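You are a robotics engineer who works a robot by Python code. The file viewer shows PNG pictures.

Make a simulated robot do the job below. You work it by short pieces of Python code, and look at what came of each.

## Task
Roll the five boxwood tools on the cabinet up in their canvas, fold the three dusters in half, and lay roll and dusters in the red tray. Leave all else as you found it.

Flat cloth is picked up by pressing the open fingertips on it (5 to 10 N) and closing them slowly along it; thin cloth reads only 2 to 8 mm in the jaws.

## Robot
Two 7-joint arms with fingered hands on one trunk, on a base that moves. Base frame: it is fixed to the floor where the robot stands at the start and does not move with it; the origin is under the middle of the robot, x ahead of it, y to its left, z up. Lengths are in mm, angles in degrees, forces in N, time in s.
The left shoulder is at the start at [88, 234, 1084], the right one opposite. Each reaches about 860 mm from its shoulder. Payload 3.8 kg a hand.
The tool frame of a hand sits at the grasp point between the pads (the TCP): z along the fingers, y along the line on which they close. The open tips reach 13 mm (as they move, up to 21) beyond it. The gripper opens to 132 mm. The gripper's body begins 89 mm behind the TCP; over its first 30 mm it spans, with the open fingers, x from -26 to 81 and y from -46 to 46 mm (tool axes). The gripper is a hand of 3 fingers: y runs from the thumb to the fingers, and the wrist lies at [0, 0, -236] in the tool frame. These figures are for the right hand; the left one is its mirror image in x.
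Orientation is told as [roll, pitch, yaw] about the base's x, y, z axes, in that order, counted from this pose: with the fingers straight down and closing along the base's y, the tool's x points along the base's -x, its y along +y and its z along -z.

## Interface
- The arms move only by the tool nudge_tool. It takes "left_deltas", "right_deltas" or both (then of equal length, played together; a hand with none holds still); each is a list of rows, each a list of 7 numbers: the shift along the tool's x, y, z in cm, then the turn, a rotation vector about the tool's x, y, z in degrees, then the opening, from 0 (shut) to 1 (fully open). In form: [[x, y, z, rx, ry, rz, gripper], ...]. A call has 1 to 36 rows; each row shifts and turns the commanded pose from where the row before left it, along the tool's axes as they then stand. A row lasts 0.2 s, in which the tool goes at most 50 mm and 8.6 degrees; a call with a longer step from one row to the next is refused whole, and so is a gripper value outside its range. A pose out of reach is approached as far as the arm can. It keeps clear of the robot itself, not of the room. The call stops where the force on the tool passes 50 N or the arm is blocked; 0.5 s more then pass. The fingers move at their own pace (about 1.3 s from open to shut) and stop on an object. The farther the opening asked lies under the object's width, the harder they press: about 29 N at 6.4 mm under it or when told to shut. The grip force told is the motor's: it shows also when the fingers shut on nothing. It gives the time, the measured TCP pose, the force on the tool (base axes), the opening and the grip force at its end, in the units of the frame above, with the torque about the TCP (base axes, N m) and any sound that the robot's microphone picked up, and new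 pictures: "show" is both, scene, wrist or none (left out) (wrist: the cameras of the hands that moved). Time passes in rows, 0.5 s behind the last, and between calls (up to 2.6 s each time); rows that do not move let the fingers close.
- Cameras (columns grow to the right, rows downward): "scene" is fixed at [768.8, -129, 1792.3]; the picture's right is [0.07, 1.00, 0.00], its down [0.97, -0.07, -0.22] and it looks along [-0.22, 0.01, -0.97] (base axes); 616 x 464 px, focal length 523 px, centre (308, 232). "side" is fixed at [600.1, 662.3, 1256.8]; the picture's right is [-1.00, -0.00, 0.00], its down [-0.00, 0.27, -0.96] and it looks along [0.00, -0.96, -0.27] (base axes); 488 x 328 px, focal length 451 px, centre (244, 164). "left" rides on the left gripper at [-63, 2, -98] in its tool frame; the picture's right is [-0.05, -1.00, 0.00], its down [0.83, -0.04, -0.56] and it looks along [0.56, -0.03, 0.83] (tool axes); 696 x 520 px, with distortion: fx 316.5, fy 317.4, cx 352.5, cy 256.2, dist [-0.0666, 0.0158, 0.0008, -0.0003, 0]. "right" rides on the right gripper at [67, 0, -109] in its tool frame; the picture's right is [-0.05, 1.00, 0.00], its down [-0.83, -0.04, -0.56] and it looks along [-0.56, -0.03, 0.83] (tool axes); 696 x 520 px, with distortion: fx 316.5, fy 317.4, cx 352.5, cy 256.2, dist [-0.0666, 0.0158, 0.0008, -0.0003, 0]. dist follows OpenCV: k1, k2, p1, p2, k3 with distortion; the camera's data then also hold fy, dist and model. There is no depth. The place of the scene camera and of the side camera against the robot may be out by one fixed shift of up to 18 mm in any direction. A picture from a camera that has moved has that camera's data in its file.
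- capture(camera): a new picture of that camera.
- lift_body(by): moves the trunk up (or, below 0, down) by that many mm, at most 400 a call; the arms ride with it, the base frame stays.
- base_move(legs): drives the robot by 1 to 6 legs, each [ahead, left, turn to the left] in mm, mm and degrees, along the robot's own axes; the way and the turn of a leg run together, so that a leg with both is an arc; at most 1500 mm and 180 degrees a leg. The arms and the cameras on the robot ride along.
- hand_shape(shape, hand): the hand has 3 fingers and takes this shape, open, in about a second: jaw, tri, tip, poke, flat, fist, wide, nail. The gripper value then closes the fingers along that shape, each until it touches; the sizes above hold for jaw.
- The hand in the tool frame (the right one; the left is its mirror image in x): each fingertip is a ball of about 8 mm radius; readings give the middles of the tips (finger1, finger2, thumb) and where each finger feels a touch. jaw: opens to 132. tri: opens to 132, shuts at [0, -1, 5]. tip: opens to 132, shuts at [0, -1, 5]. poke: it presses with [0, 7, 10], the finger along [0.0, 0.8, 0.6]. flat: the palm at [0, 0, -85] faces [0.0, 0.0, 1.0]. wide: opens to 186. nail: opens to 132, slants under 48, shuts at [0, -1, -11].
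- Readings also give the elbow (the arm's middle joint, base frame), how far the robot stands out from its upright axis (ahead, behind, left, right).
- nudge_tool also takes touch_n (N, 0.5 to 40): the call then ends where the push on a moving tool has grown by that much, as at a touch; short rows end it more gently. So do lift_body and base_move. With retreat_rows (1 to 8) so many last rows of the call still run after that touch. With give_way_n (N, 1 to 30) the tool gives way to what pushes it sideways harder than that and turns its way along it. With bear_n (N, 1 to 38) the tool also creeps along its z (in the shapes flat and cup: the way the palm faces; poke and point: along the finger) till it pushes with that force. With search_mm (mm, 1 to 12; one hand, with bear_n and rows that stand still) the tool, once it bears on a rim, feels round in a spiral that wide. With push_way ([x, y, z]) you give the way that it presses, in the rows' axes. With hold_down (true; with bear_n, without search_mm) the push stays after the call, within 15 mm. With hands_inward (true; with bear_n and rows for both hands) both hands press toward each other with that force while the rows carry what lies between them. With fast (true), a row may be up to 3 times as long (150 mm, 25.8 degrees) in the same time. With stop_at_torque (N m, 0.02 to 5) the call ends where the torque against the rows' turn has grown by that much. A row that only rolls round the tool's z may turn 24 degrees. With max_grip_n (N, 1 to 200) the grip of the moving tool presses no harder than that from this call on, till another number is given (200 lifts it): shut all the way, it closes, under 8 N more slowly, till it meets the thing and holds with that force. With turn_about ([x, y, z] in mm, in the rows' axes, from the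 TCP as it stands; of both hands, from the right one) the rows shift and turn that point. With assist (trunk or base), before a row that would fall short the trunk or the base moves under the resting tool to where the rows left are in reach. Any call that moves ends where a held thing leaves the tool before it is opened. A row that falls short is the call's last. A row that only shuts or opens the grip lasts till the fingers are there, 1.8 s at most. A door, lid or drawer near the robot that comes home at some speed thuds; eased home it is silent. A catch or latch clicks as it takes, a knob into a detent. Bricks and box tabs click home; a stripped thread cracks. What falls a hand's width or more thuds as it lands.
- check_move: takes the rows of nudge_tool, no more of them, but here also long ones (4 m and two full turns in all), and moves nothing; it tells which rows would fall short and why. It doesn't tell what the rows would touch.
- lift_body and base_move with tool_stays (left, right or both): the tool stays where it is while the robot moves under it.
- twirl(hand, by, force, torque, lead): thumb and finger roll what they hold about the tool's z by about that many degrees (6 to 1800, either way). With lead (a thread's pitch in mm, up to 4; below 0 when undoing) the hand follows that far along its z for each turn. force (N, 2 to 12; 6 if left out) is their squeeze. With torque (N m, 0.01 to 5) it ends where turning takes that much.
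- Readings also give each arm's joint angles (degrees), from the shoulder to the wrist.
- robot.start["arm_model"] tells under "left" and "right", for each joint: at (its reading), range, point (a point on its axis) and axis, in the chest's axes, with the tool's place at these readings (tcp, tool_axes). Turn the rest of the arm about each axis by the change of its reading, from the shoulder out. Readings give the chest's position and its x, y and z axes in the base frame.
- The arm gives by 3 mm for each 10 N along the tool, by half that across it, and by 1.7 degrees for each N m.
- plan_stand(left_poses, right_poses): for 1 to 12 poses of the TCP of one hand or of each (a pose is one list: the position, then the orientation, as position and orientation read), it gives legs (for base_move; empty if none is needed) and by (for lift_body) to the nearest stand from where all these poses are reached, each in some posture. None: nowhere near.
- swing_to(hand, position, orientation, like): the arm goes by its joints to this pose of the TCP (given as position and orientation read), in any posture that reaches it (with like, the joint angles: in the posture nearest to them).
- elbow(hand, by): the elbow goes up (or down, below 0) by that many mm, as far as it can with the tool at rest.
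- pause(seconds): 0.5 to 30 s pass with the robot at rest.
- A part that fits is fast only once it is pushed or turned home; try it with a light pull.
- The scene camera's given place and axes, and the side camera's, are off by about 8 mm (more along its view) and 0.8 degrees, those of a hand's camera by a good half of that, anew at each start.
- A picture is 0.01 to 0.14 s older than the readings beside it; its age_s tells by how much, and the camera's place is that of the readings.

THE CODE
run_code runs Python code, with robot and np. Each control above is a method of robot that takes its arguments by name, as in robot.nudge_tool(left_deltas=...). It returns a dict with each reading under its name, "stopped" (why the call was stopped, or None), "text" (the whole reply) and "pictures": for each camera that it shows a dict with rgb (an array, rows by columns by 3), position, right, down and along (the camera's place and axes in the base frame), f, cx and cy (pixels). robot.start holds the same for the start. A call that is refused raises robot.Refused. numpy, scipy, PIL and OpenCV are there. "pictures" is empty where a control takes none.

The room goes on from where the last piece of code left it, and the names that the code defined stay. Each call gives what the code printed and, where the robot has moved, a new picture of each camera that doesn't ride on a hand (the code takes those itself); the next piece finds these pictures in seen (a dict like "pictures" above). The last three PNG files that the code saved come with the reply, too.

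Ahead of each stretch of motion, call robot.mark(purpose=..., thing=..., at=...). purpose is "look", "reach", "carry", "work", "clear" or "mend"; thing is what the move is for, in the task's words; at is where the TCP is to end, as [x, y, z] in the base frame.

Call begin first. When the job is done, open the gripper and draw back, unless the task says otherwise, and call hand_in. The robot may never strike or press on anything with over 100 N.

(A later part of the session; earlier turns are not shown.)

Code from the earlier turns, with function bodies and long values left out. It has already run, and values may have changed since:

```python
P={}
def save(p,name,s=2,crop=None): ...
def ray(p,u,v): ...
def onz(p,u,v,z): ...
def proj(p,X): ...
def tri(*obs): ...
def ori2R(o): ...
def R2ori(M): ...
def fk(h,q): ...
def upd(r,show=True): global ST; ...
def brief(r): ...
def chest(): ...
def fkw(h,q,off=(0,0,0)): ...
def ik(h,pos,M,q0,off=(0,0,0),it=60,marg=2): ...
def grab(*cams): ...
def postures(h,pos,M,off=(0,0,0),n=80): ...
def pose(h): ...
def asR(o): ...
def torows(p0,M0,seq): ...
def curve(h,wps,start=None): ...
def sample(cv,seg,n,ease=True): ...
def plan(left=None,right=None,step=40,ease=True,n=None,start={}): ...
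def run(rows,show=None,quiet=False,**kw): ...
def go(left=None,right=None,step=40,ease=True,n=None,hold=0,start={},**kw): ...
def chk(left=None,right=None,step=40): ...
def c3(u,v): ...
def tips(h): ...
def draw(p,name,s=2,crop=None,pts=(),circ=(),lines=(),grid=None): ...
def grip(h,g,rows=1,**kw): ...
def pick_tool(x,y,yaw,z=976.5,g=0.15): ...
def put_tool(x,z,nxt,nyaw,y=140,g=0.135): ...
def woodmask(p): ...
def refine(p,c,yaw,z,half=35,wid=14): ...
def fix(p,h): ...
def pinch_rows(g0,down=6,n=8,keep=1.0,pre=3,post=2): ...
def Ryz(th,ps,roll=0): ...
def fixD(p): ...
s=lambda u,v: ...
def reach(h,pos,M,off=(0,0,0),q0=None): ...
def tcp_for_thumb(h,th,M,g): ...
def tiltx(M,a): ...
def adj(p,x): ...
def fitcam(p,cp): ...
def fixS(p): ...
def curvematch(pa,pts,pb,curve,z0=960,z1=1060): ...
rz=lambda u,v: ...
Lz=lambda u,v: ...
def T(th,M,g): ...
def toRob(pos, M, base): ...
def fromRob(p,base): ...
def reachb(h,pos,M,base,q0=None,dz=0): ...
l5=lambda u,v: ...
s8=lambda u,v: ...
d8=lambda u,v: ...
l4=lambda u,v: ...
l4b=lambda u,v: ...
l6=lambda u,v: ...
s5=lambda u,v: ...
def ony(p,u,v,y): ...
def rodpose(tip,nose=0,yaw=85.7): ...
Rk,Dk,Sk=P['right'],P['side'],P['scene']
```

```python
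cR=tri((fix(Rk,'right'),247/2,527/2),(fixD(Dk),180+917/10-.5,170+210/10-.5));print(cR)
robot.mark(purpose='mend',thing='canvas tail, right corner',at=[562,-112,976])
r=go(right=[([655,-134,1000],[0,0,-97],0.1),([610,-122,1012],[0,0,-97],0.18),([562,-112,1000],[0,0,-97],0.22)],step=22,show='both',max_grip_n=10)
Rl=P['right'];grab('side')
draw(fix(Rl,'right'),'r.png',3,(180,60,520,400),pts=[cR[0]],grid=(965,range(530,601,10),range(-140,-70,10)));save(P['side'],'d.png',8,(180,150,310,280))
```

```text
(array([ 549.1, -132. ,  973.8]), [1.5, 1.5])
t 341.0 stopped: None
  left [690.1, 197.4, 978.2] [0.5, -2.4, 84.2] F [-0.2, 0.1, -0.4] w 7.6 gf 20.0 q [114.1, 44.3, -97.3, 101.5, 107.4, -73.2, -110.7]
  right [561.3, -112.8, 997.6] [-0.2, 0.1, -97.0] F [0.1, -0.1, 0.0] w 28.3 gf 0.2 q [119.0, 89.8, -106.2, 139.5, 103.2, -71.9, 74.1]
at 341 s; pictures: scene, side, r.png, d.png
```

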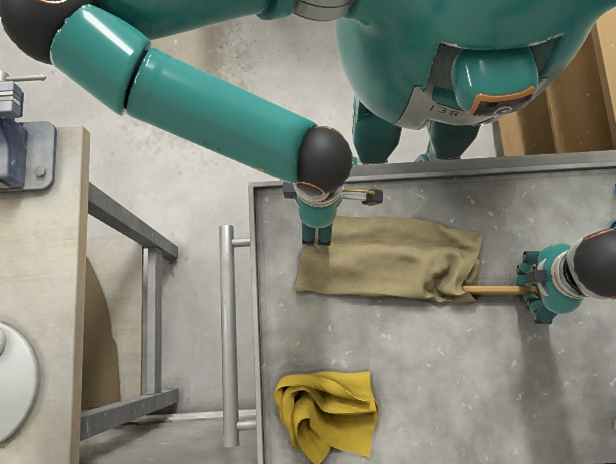

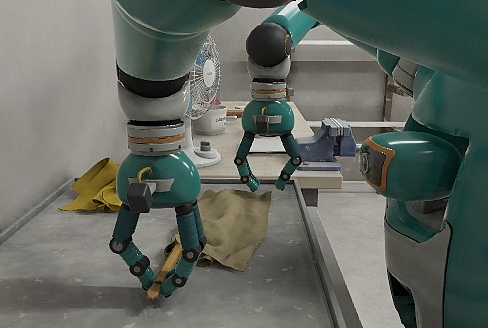

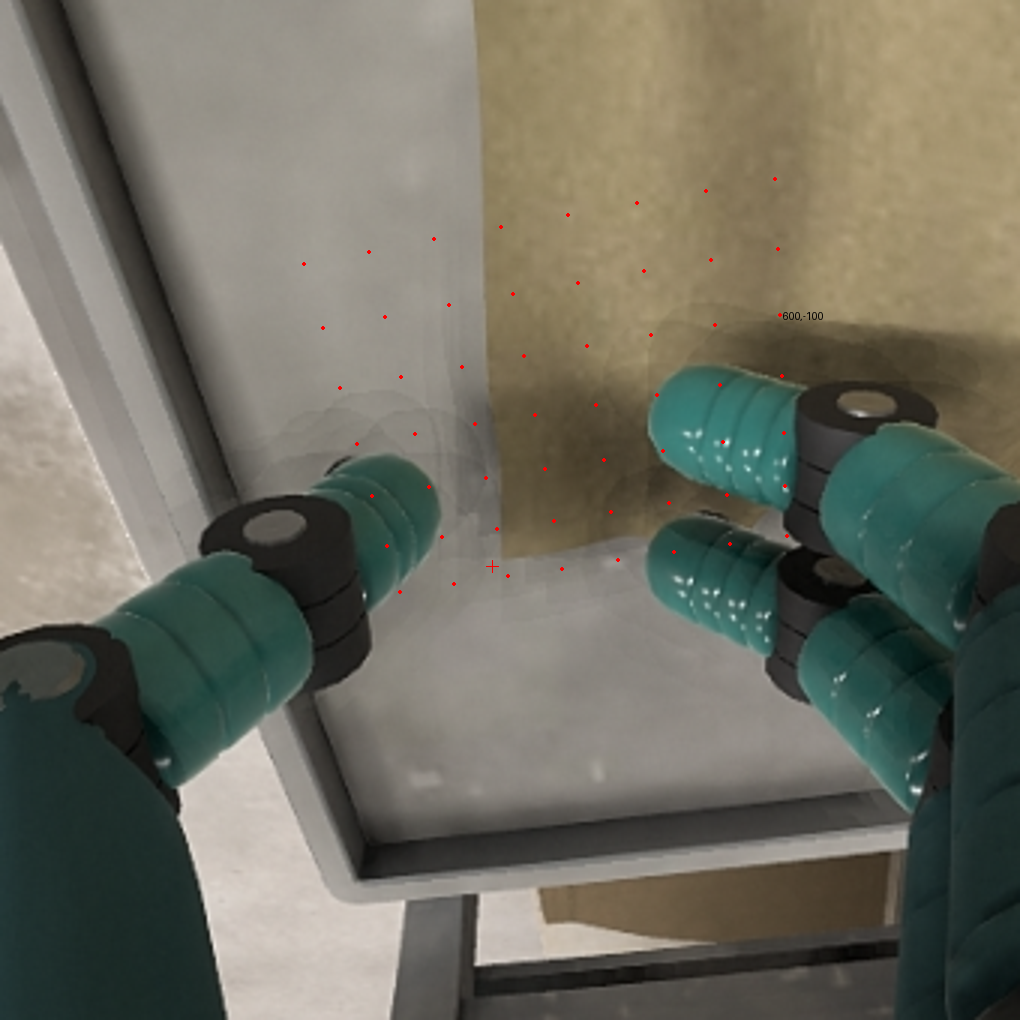

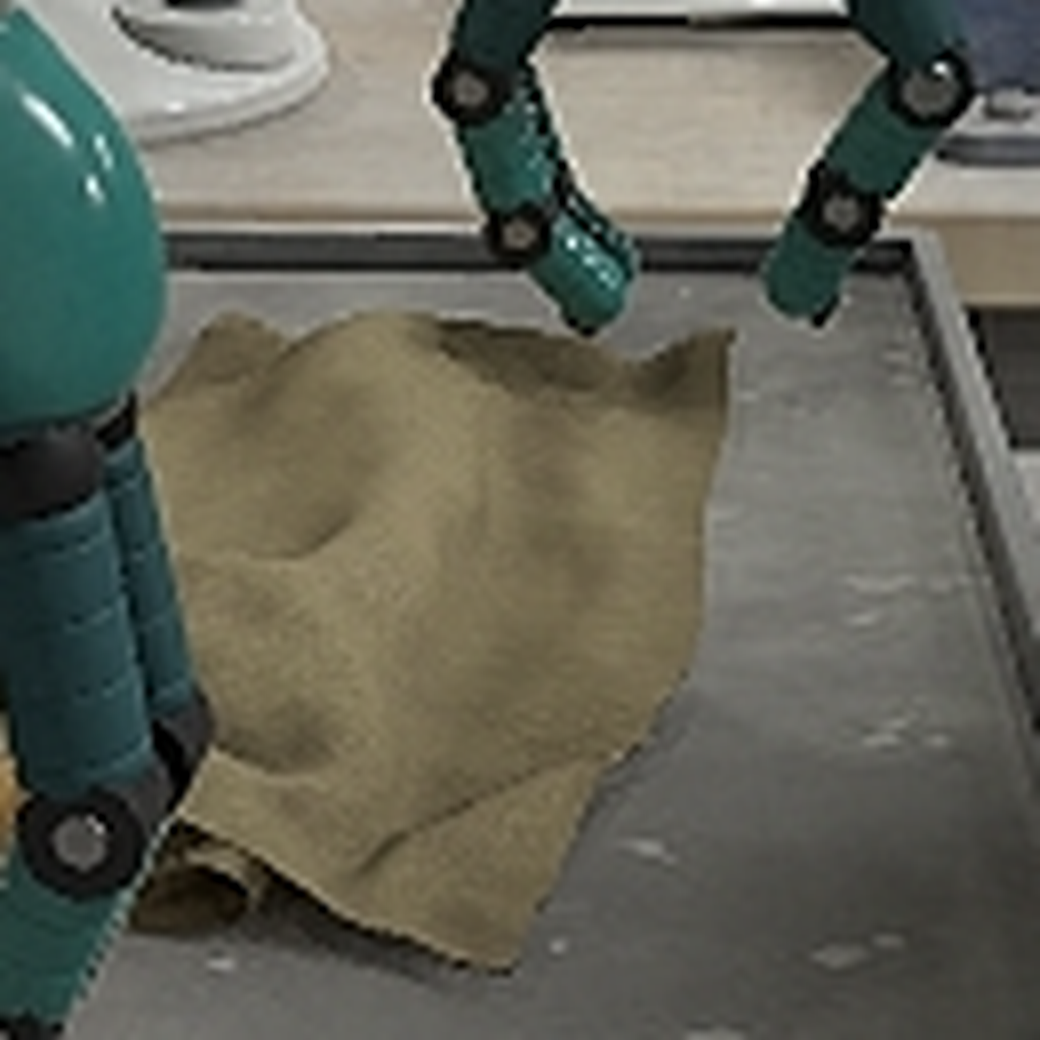

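```python
robot.mark(purpose='mend',thing='canvas tail, right corner',at=[558,-119,976])
r=go(right=[([558,-119,985],[0,0,-97],0.2),([558,-119,977],[0,0,-97],0.2)],step=10,ease=False,quiet=True)
rows=[[0,0,0,0,0,0,0.2]]+[[0,0,0.01,0,0,0,g] for g in (0.16,0.12,0.08,0.04,0.0,0.0,0.0)]
r=run({'right':rows},bear_n=3,max_grip_n=10)
r=go(right=[([572,-121,1008],[0,0,-97],0)],step=12,show='wrist')
grab('side');save(P['right'],'r.png',3,(180,60,520,400));save(P['side'],'d.png',8,(180,150,310,280))
```

```text
t 345.0 stopped: None
  left [690.0, 197.3, 978.2] [0.5, -2.4, 84.2] F [-0.1, 0.1, -0.3] w 7.6 gf 19.3 q [114.0, 44.3, -97.3, 101.5, 107.4, -73.2, -110.7]
  right [557.9, -118.5, 973.6] [-0.2, 0.0, -97.0] F [0.5, -0.2, 2.6] w 6.0 gf 10.0 q [115.3, 89.9, -107.6, 140.6, 98.3, -69.4, 75.1]
t 346.5 stopped: None
  left [690.1, 197.3, 978.3] [0.5, -2.4, 84.2] F [0.0, 0.0, -0.2] w 7.6 gf 20.3 q [114.0, 44.3, -97.3, 101.5, 107.4, -73.2, -110.7]
  right [571.5, -121.5, 1007.2] [0.3, 0.1, -96.9] F [0.0, 0.1, 0.0] w 3.9 gf 9.7 q [118.5, 91.1, -104.4, 137.4, 104.3, -73.7, 71.2]
at 347 s; pictures: scene, side, r.png, d.png
```

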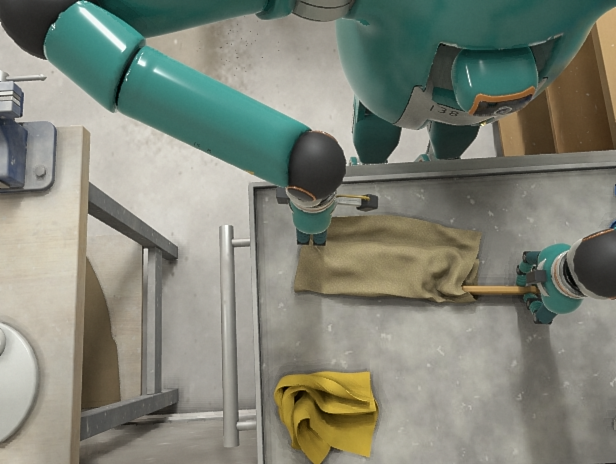

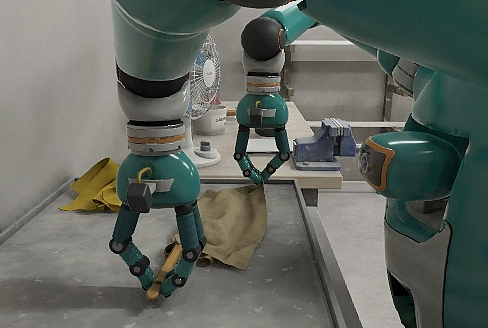

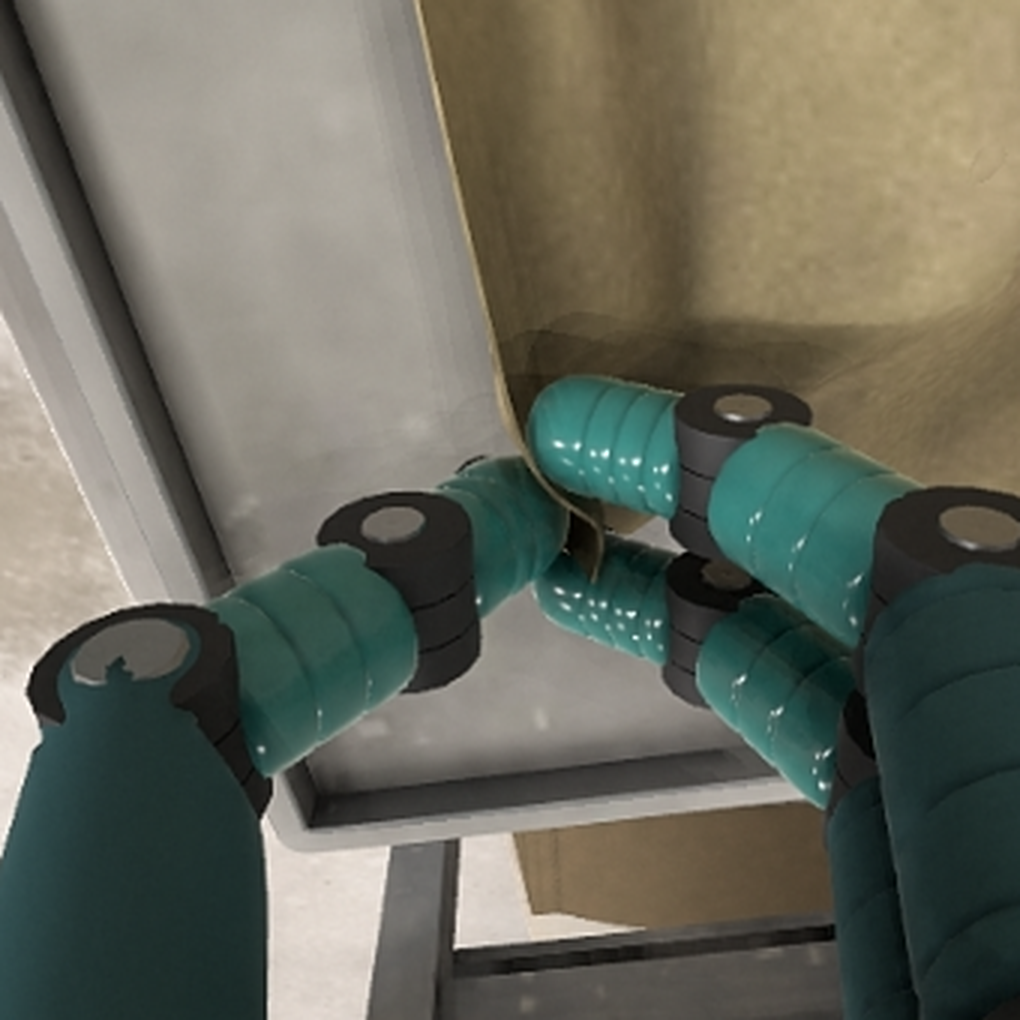

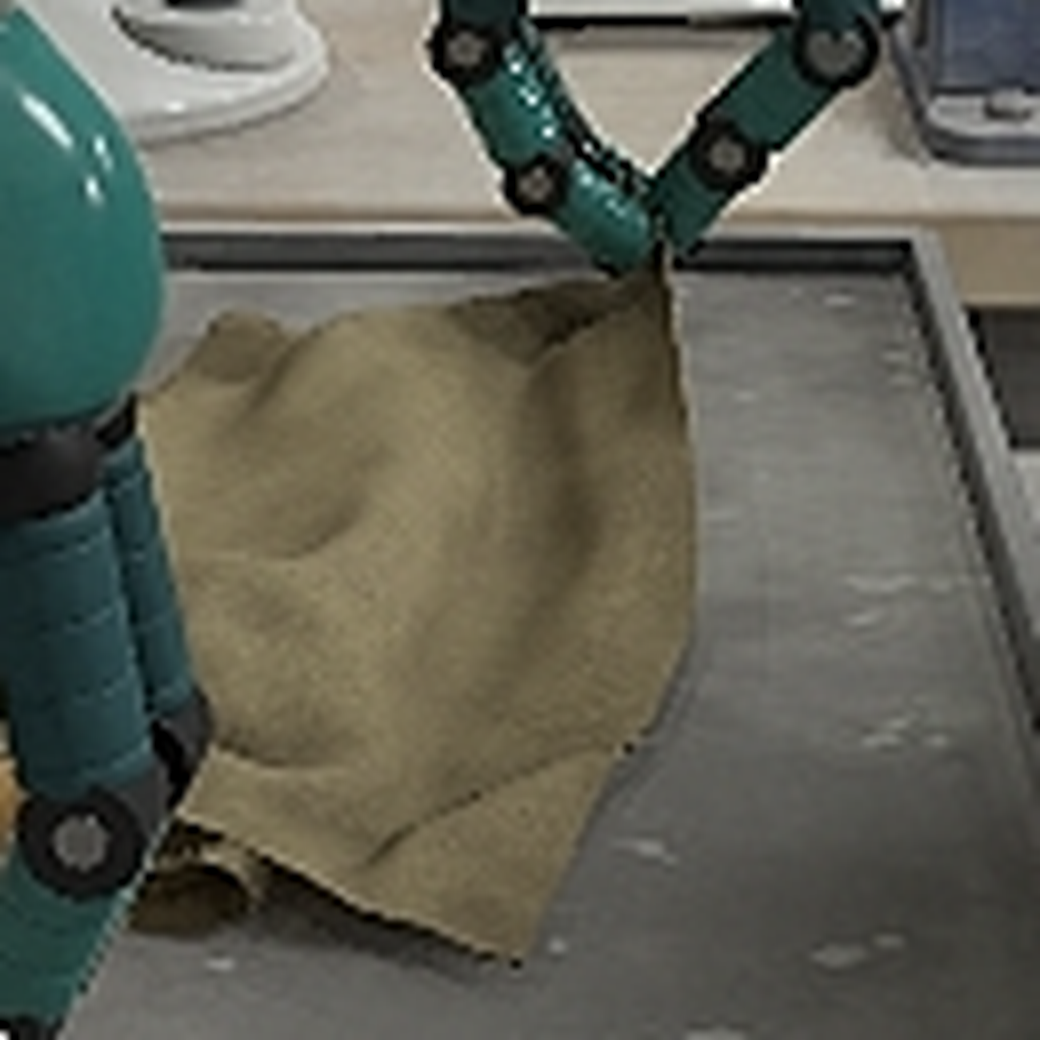

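```python
robot.mark(purpose='mend',thing='canvas outer layer, opened',at=[660,-118,1075])
r=go(left=[rodpose([680,98,970],-2.5,84),rodpose([655,98,980],-2,86),rodpose([655,80,1015],0,86)],
     right=[([590,-120,1035],[0,0,-97],0),([620,-119,1060],[0,0,-97],0),([660,-118,1075],[0,0,-97],0)],step=14,show='both')
grab('side');save(P['left'],'l.png',2);save(P['side'],'d.png',6,(100,140,310,300));draw(fixS(P['scene']),'s.png',4,(250,170,560,400),grid=(965,range(500,851,50),range(-200,401,50)))
```

```text
t 349.2 stopped: None
  left [657.3, 208.6, 1021.1] [0.1, 0.1, 86.0] F [0.0, 0.0, -0.3] w 7.6 gf 20.6 q [117.5, 51.6, -93.9, 110.6, 110.5, -74.2, -106.0]
  right [660.3, -118.2, 1074.7] [-0.3, 0.1, -96.9] F [0.1, 0.1, 0.0] w 1.4 gf 10.3 q [123.1, 81.9, -101.6, 114.8, 114.6, -81.9, 58.8]
at 349 s; pictures: scene, side, l.png, d.png, s.png
```

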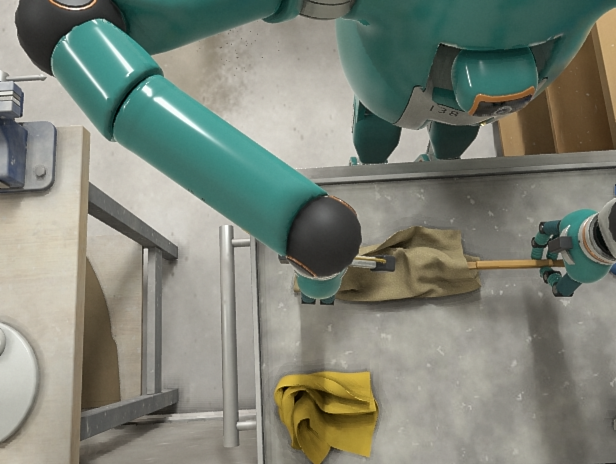

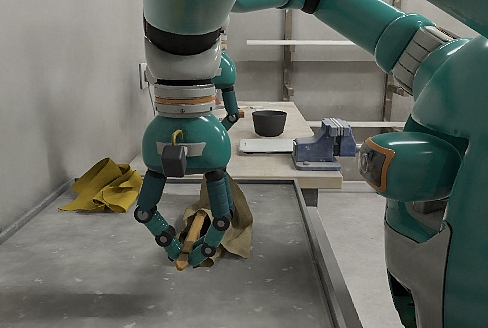

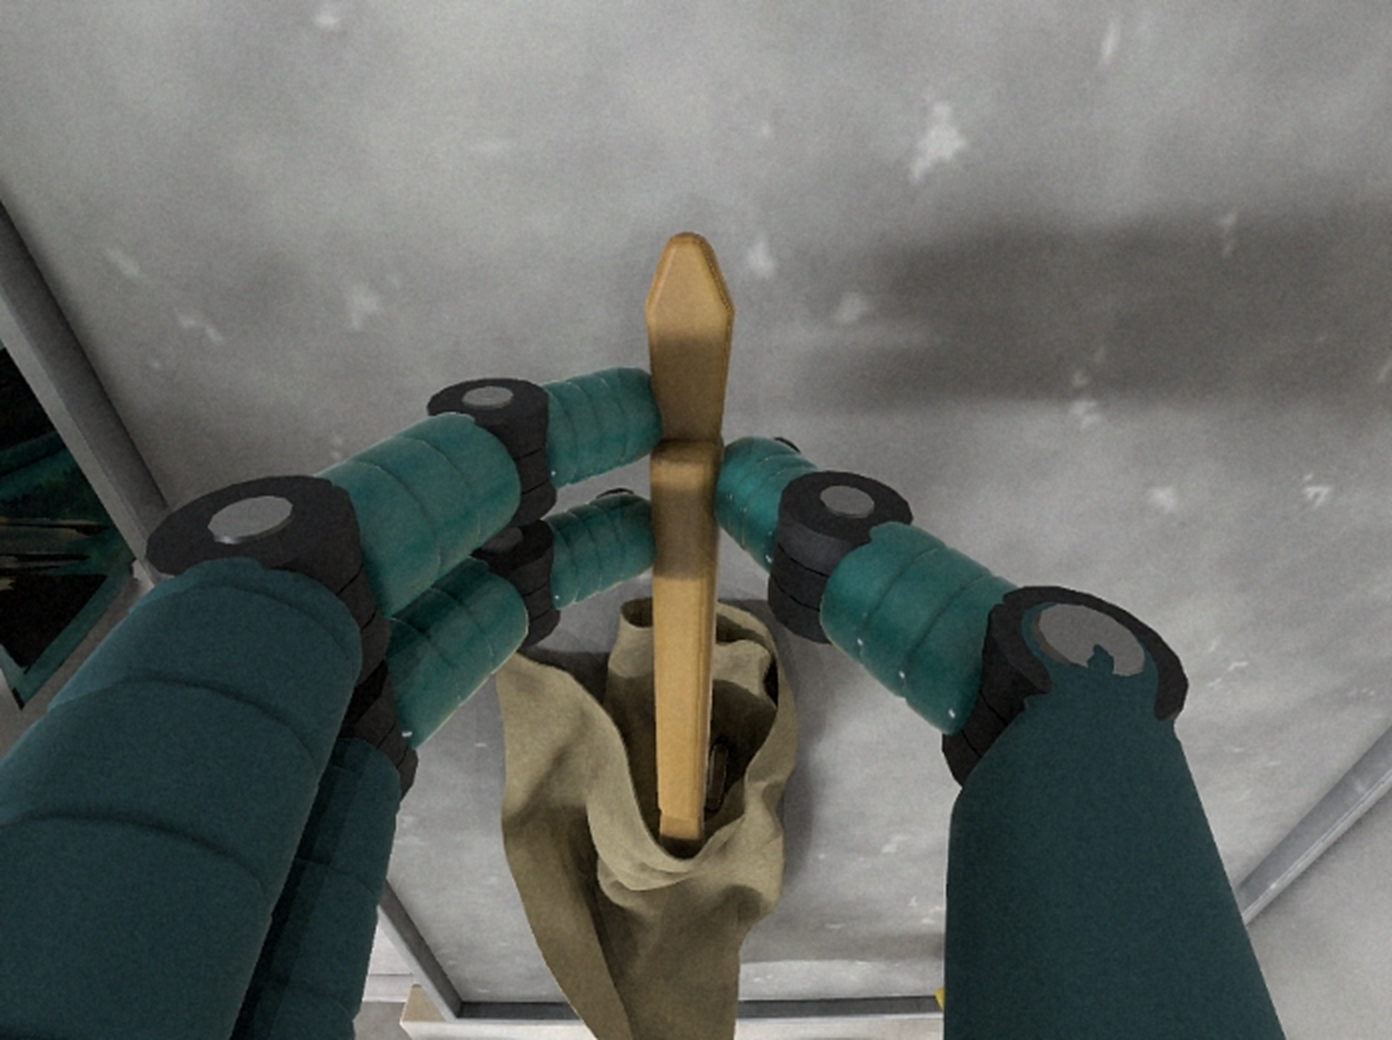

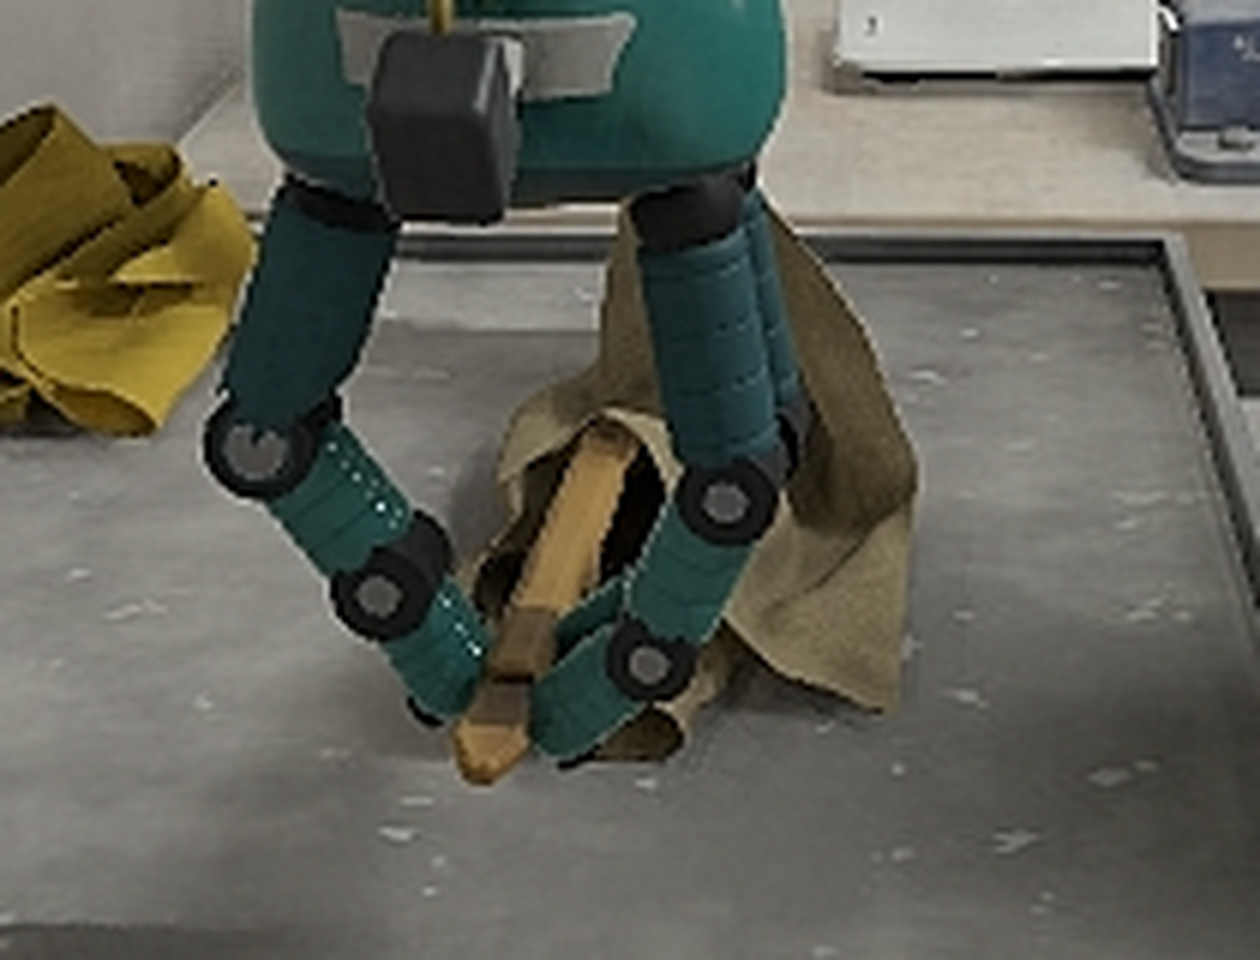

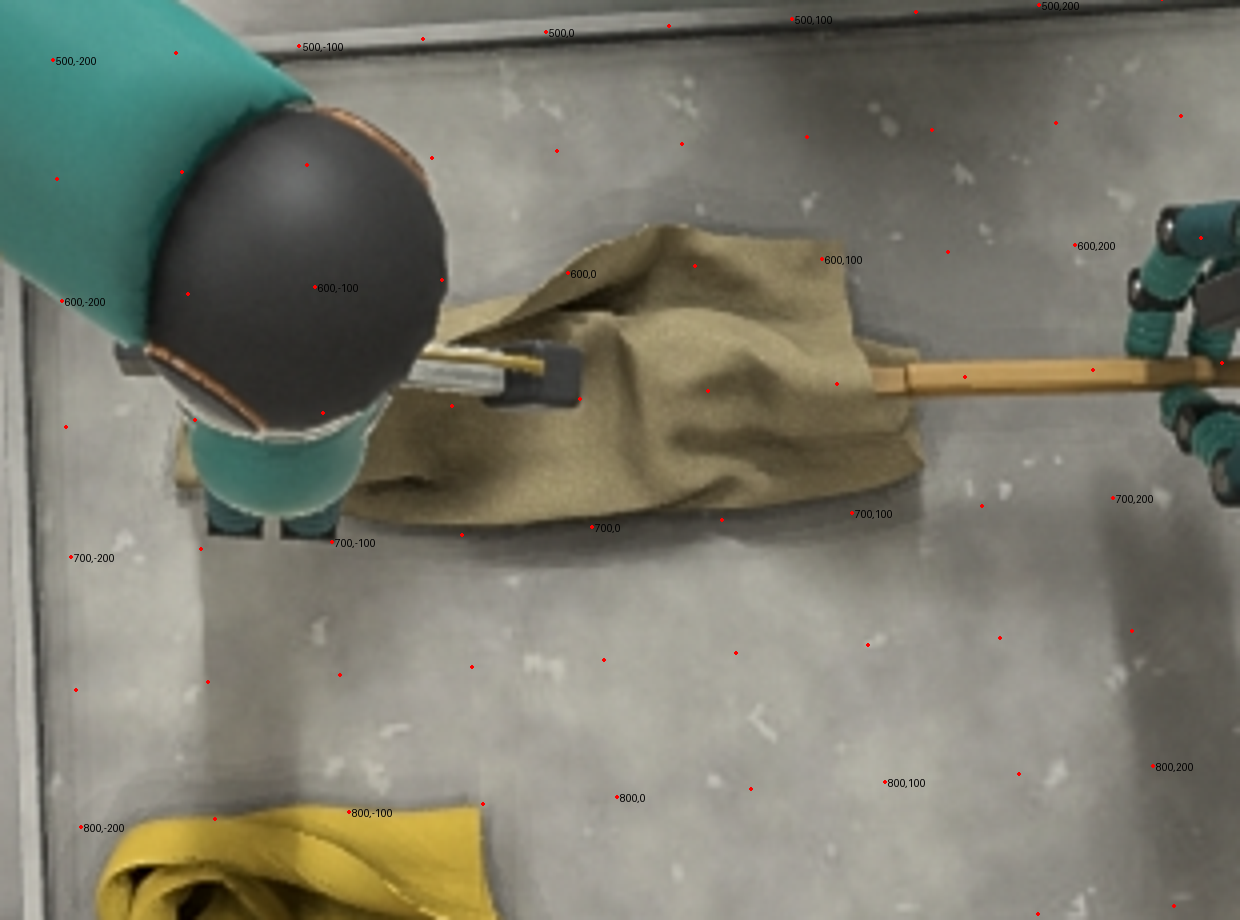

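```python
robot.mark(purpose='mend',thing='canvas outer layer, opened',at=[752,-118,1055])
r=go(left=[rodpose([690,80,1028],2,86),rodpose([735,82,1012],2,86),rodpose([760,84,985],0,86)],
     right=[([695,-118,1080],[0,0,-97],0),([727,-118,1072],[0,0,-97],0),([752,-118,1055],[0,0,-97],0)],step=14,show='both')
grab('side');save(P['left'],'l.png',2);save(P['side'],'d.png',6,(60,140,310,300));draw(fixS(P['scene']),'s.png',4,(250,170,560,400),grid=(965,range(500,851,50),range(-200,401,50)))
```

```text
t 351.9 stopped: None
  left [761.4, 211.5, 990.2] [-0.3, 0.2, 85.8] F [0.0, -0.2, 0.0] w 7.6 gf 20.1 q [111.2, 43.3, -95.9, 85.9, 109.6, -75.4, -123.2]
  right [752.5, -118.4, 1055.2] [0.2, -0.3, -97.0] F [0.1, 0.0, -0.1] w 0.2 gf 10.2 q [116.1, 69.7, -100.9, 93.6, 113.1, -81.1, 49.1]
at 352 s; pictures: scene, side, l.png, d.png, s.png
```

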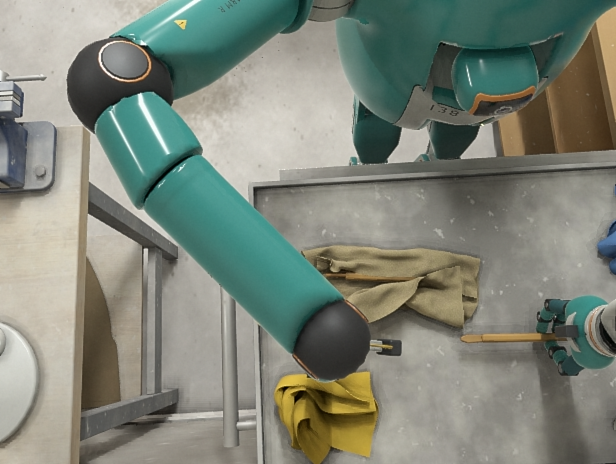

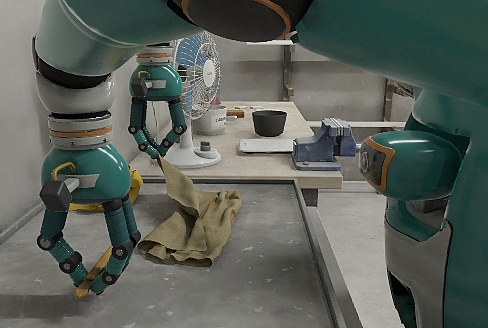

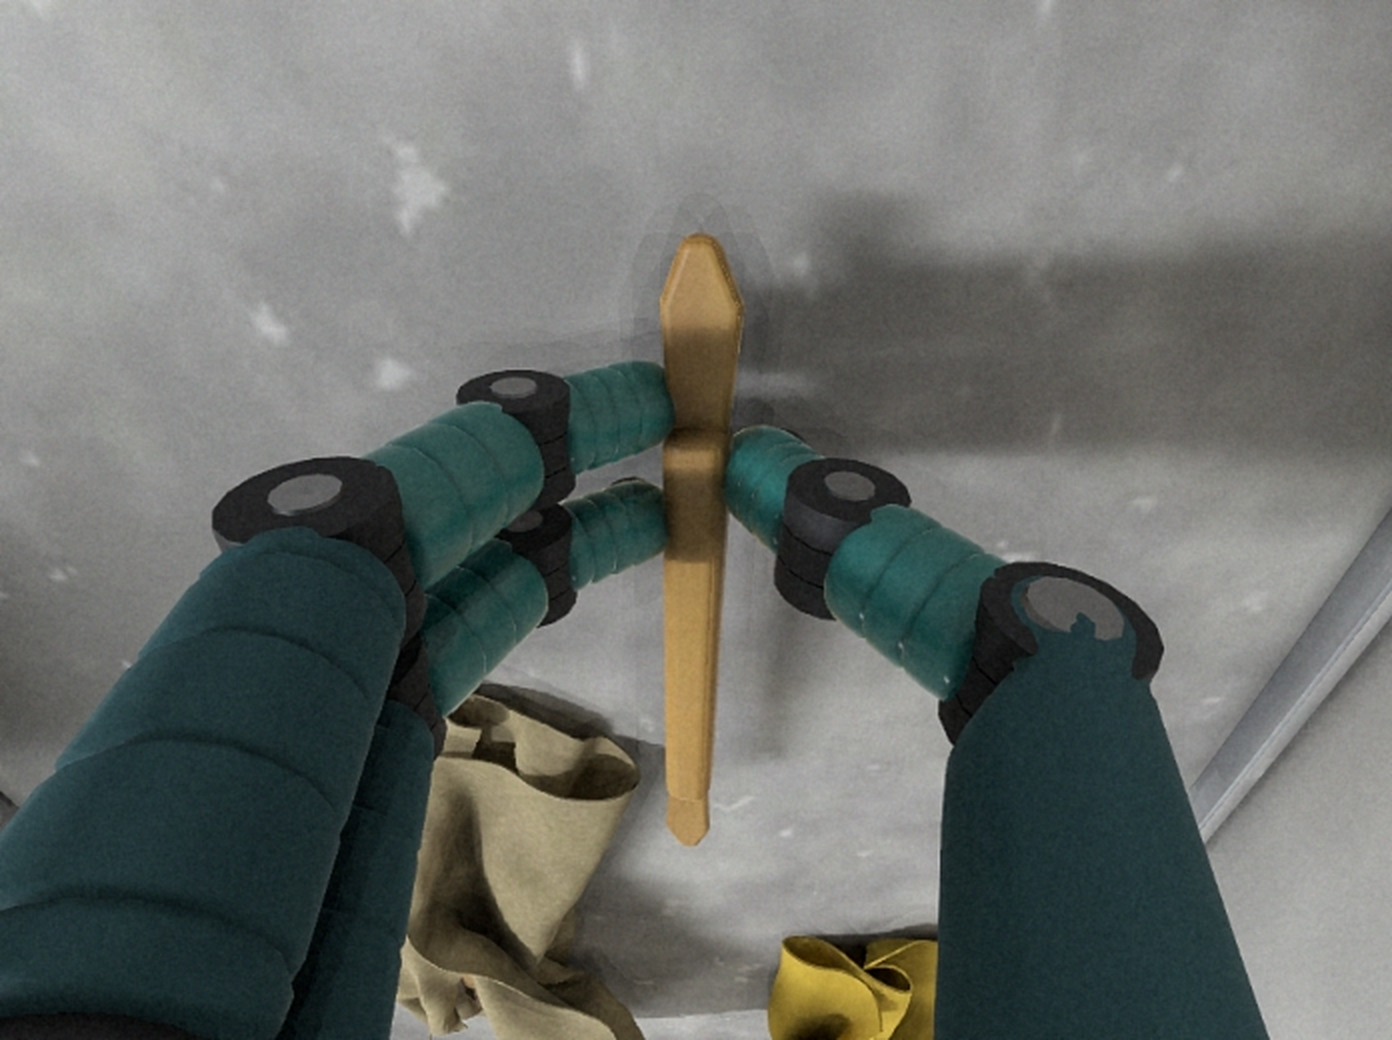

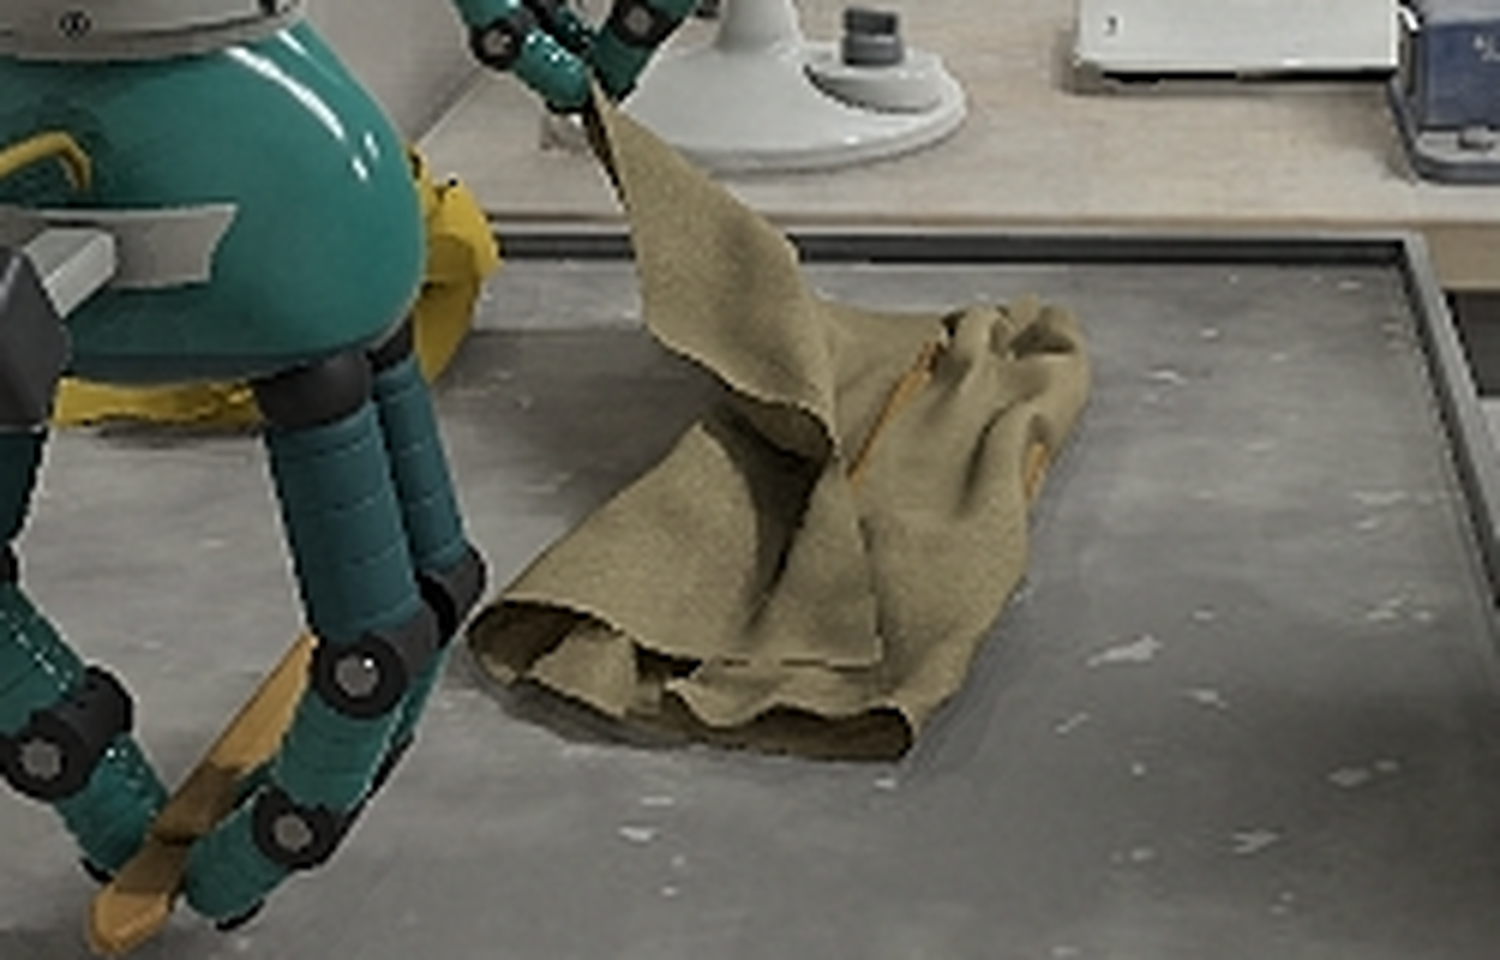

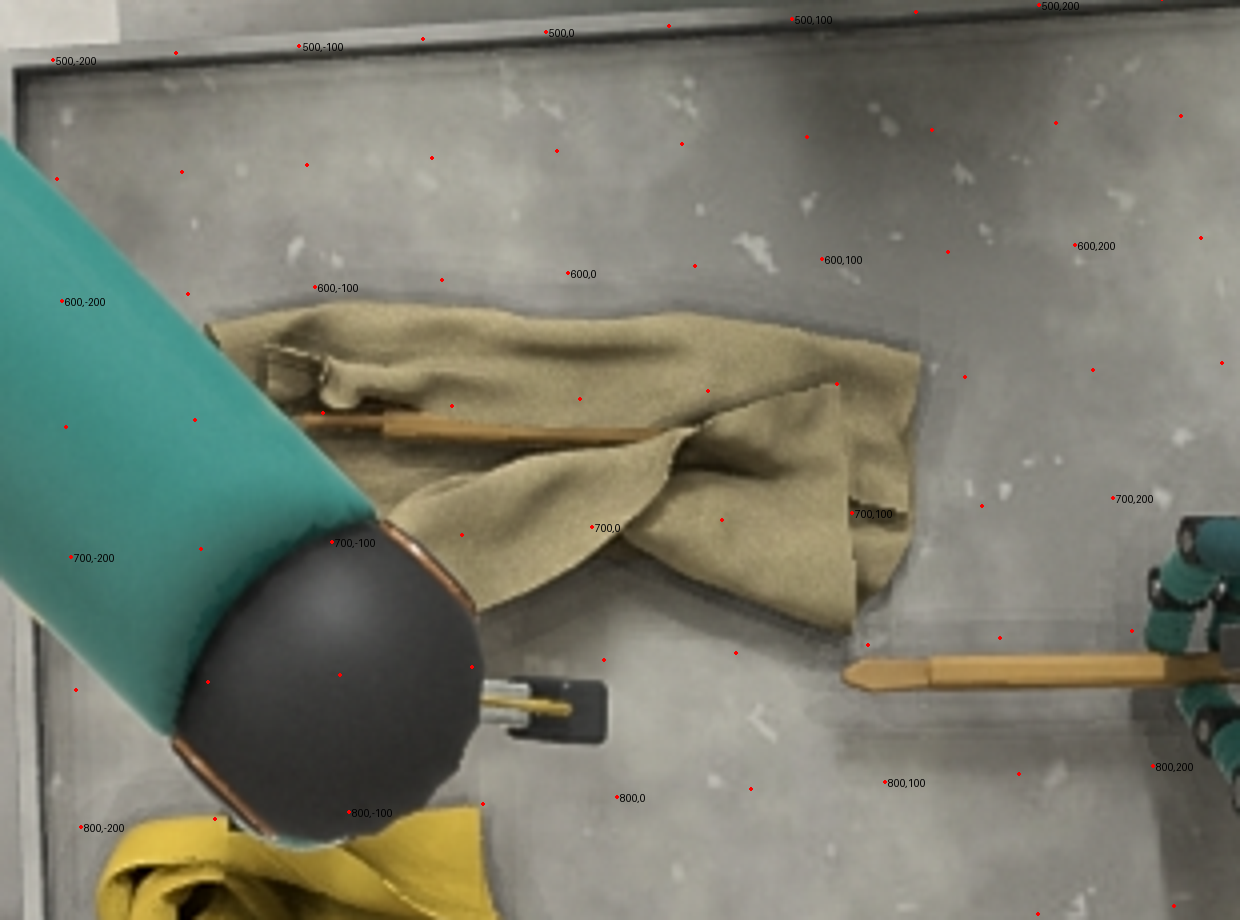

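```python
grab('scene','side','right','left');Sm,Dm,Rm,Lm=P['scene'],P['side'],P['right'],P['left']
draw(fixS(Sm),'s.png',7,(295,230,490,335),grid=(970,range(600,751,25),range(-150,151,25)));save(Dm,'d.png',12,(135,175,255,275));save(Rm,'r.png',2)
```

```text
at 355 s; pictures: s.png, d.png, r.png
```

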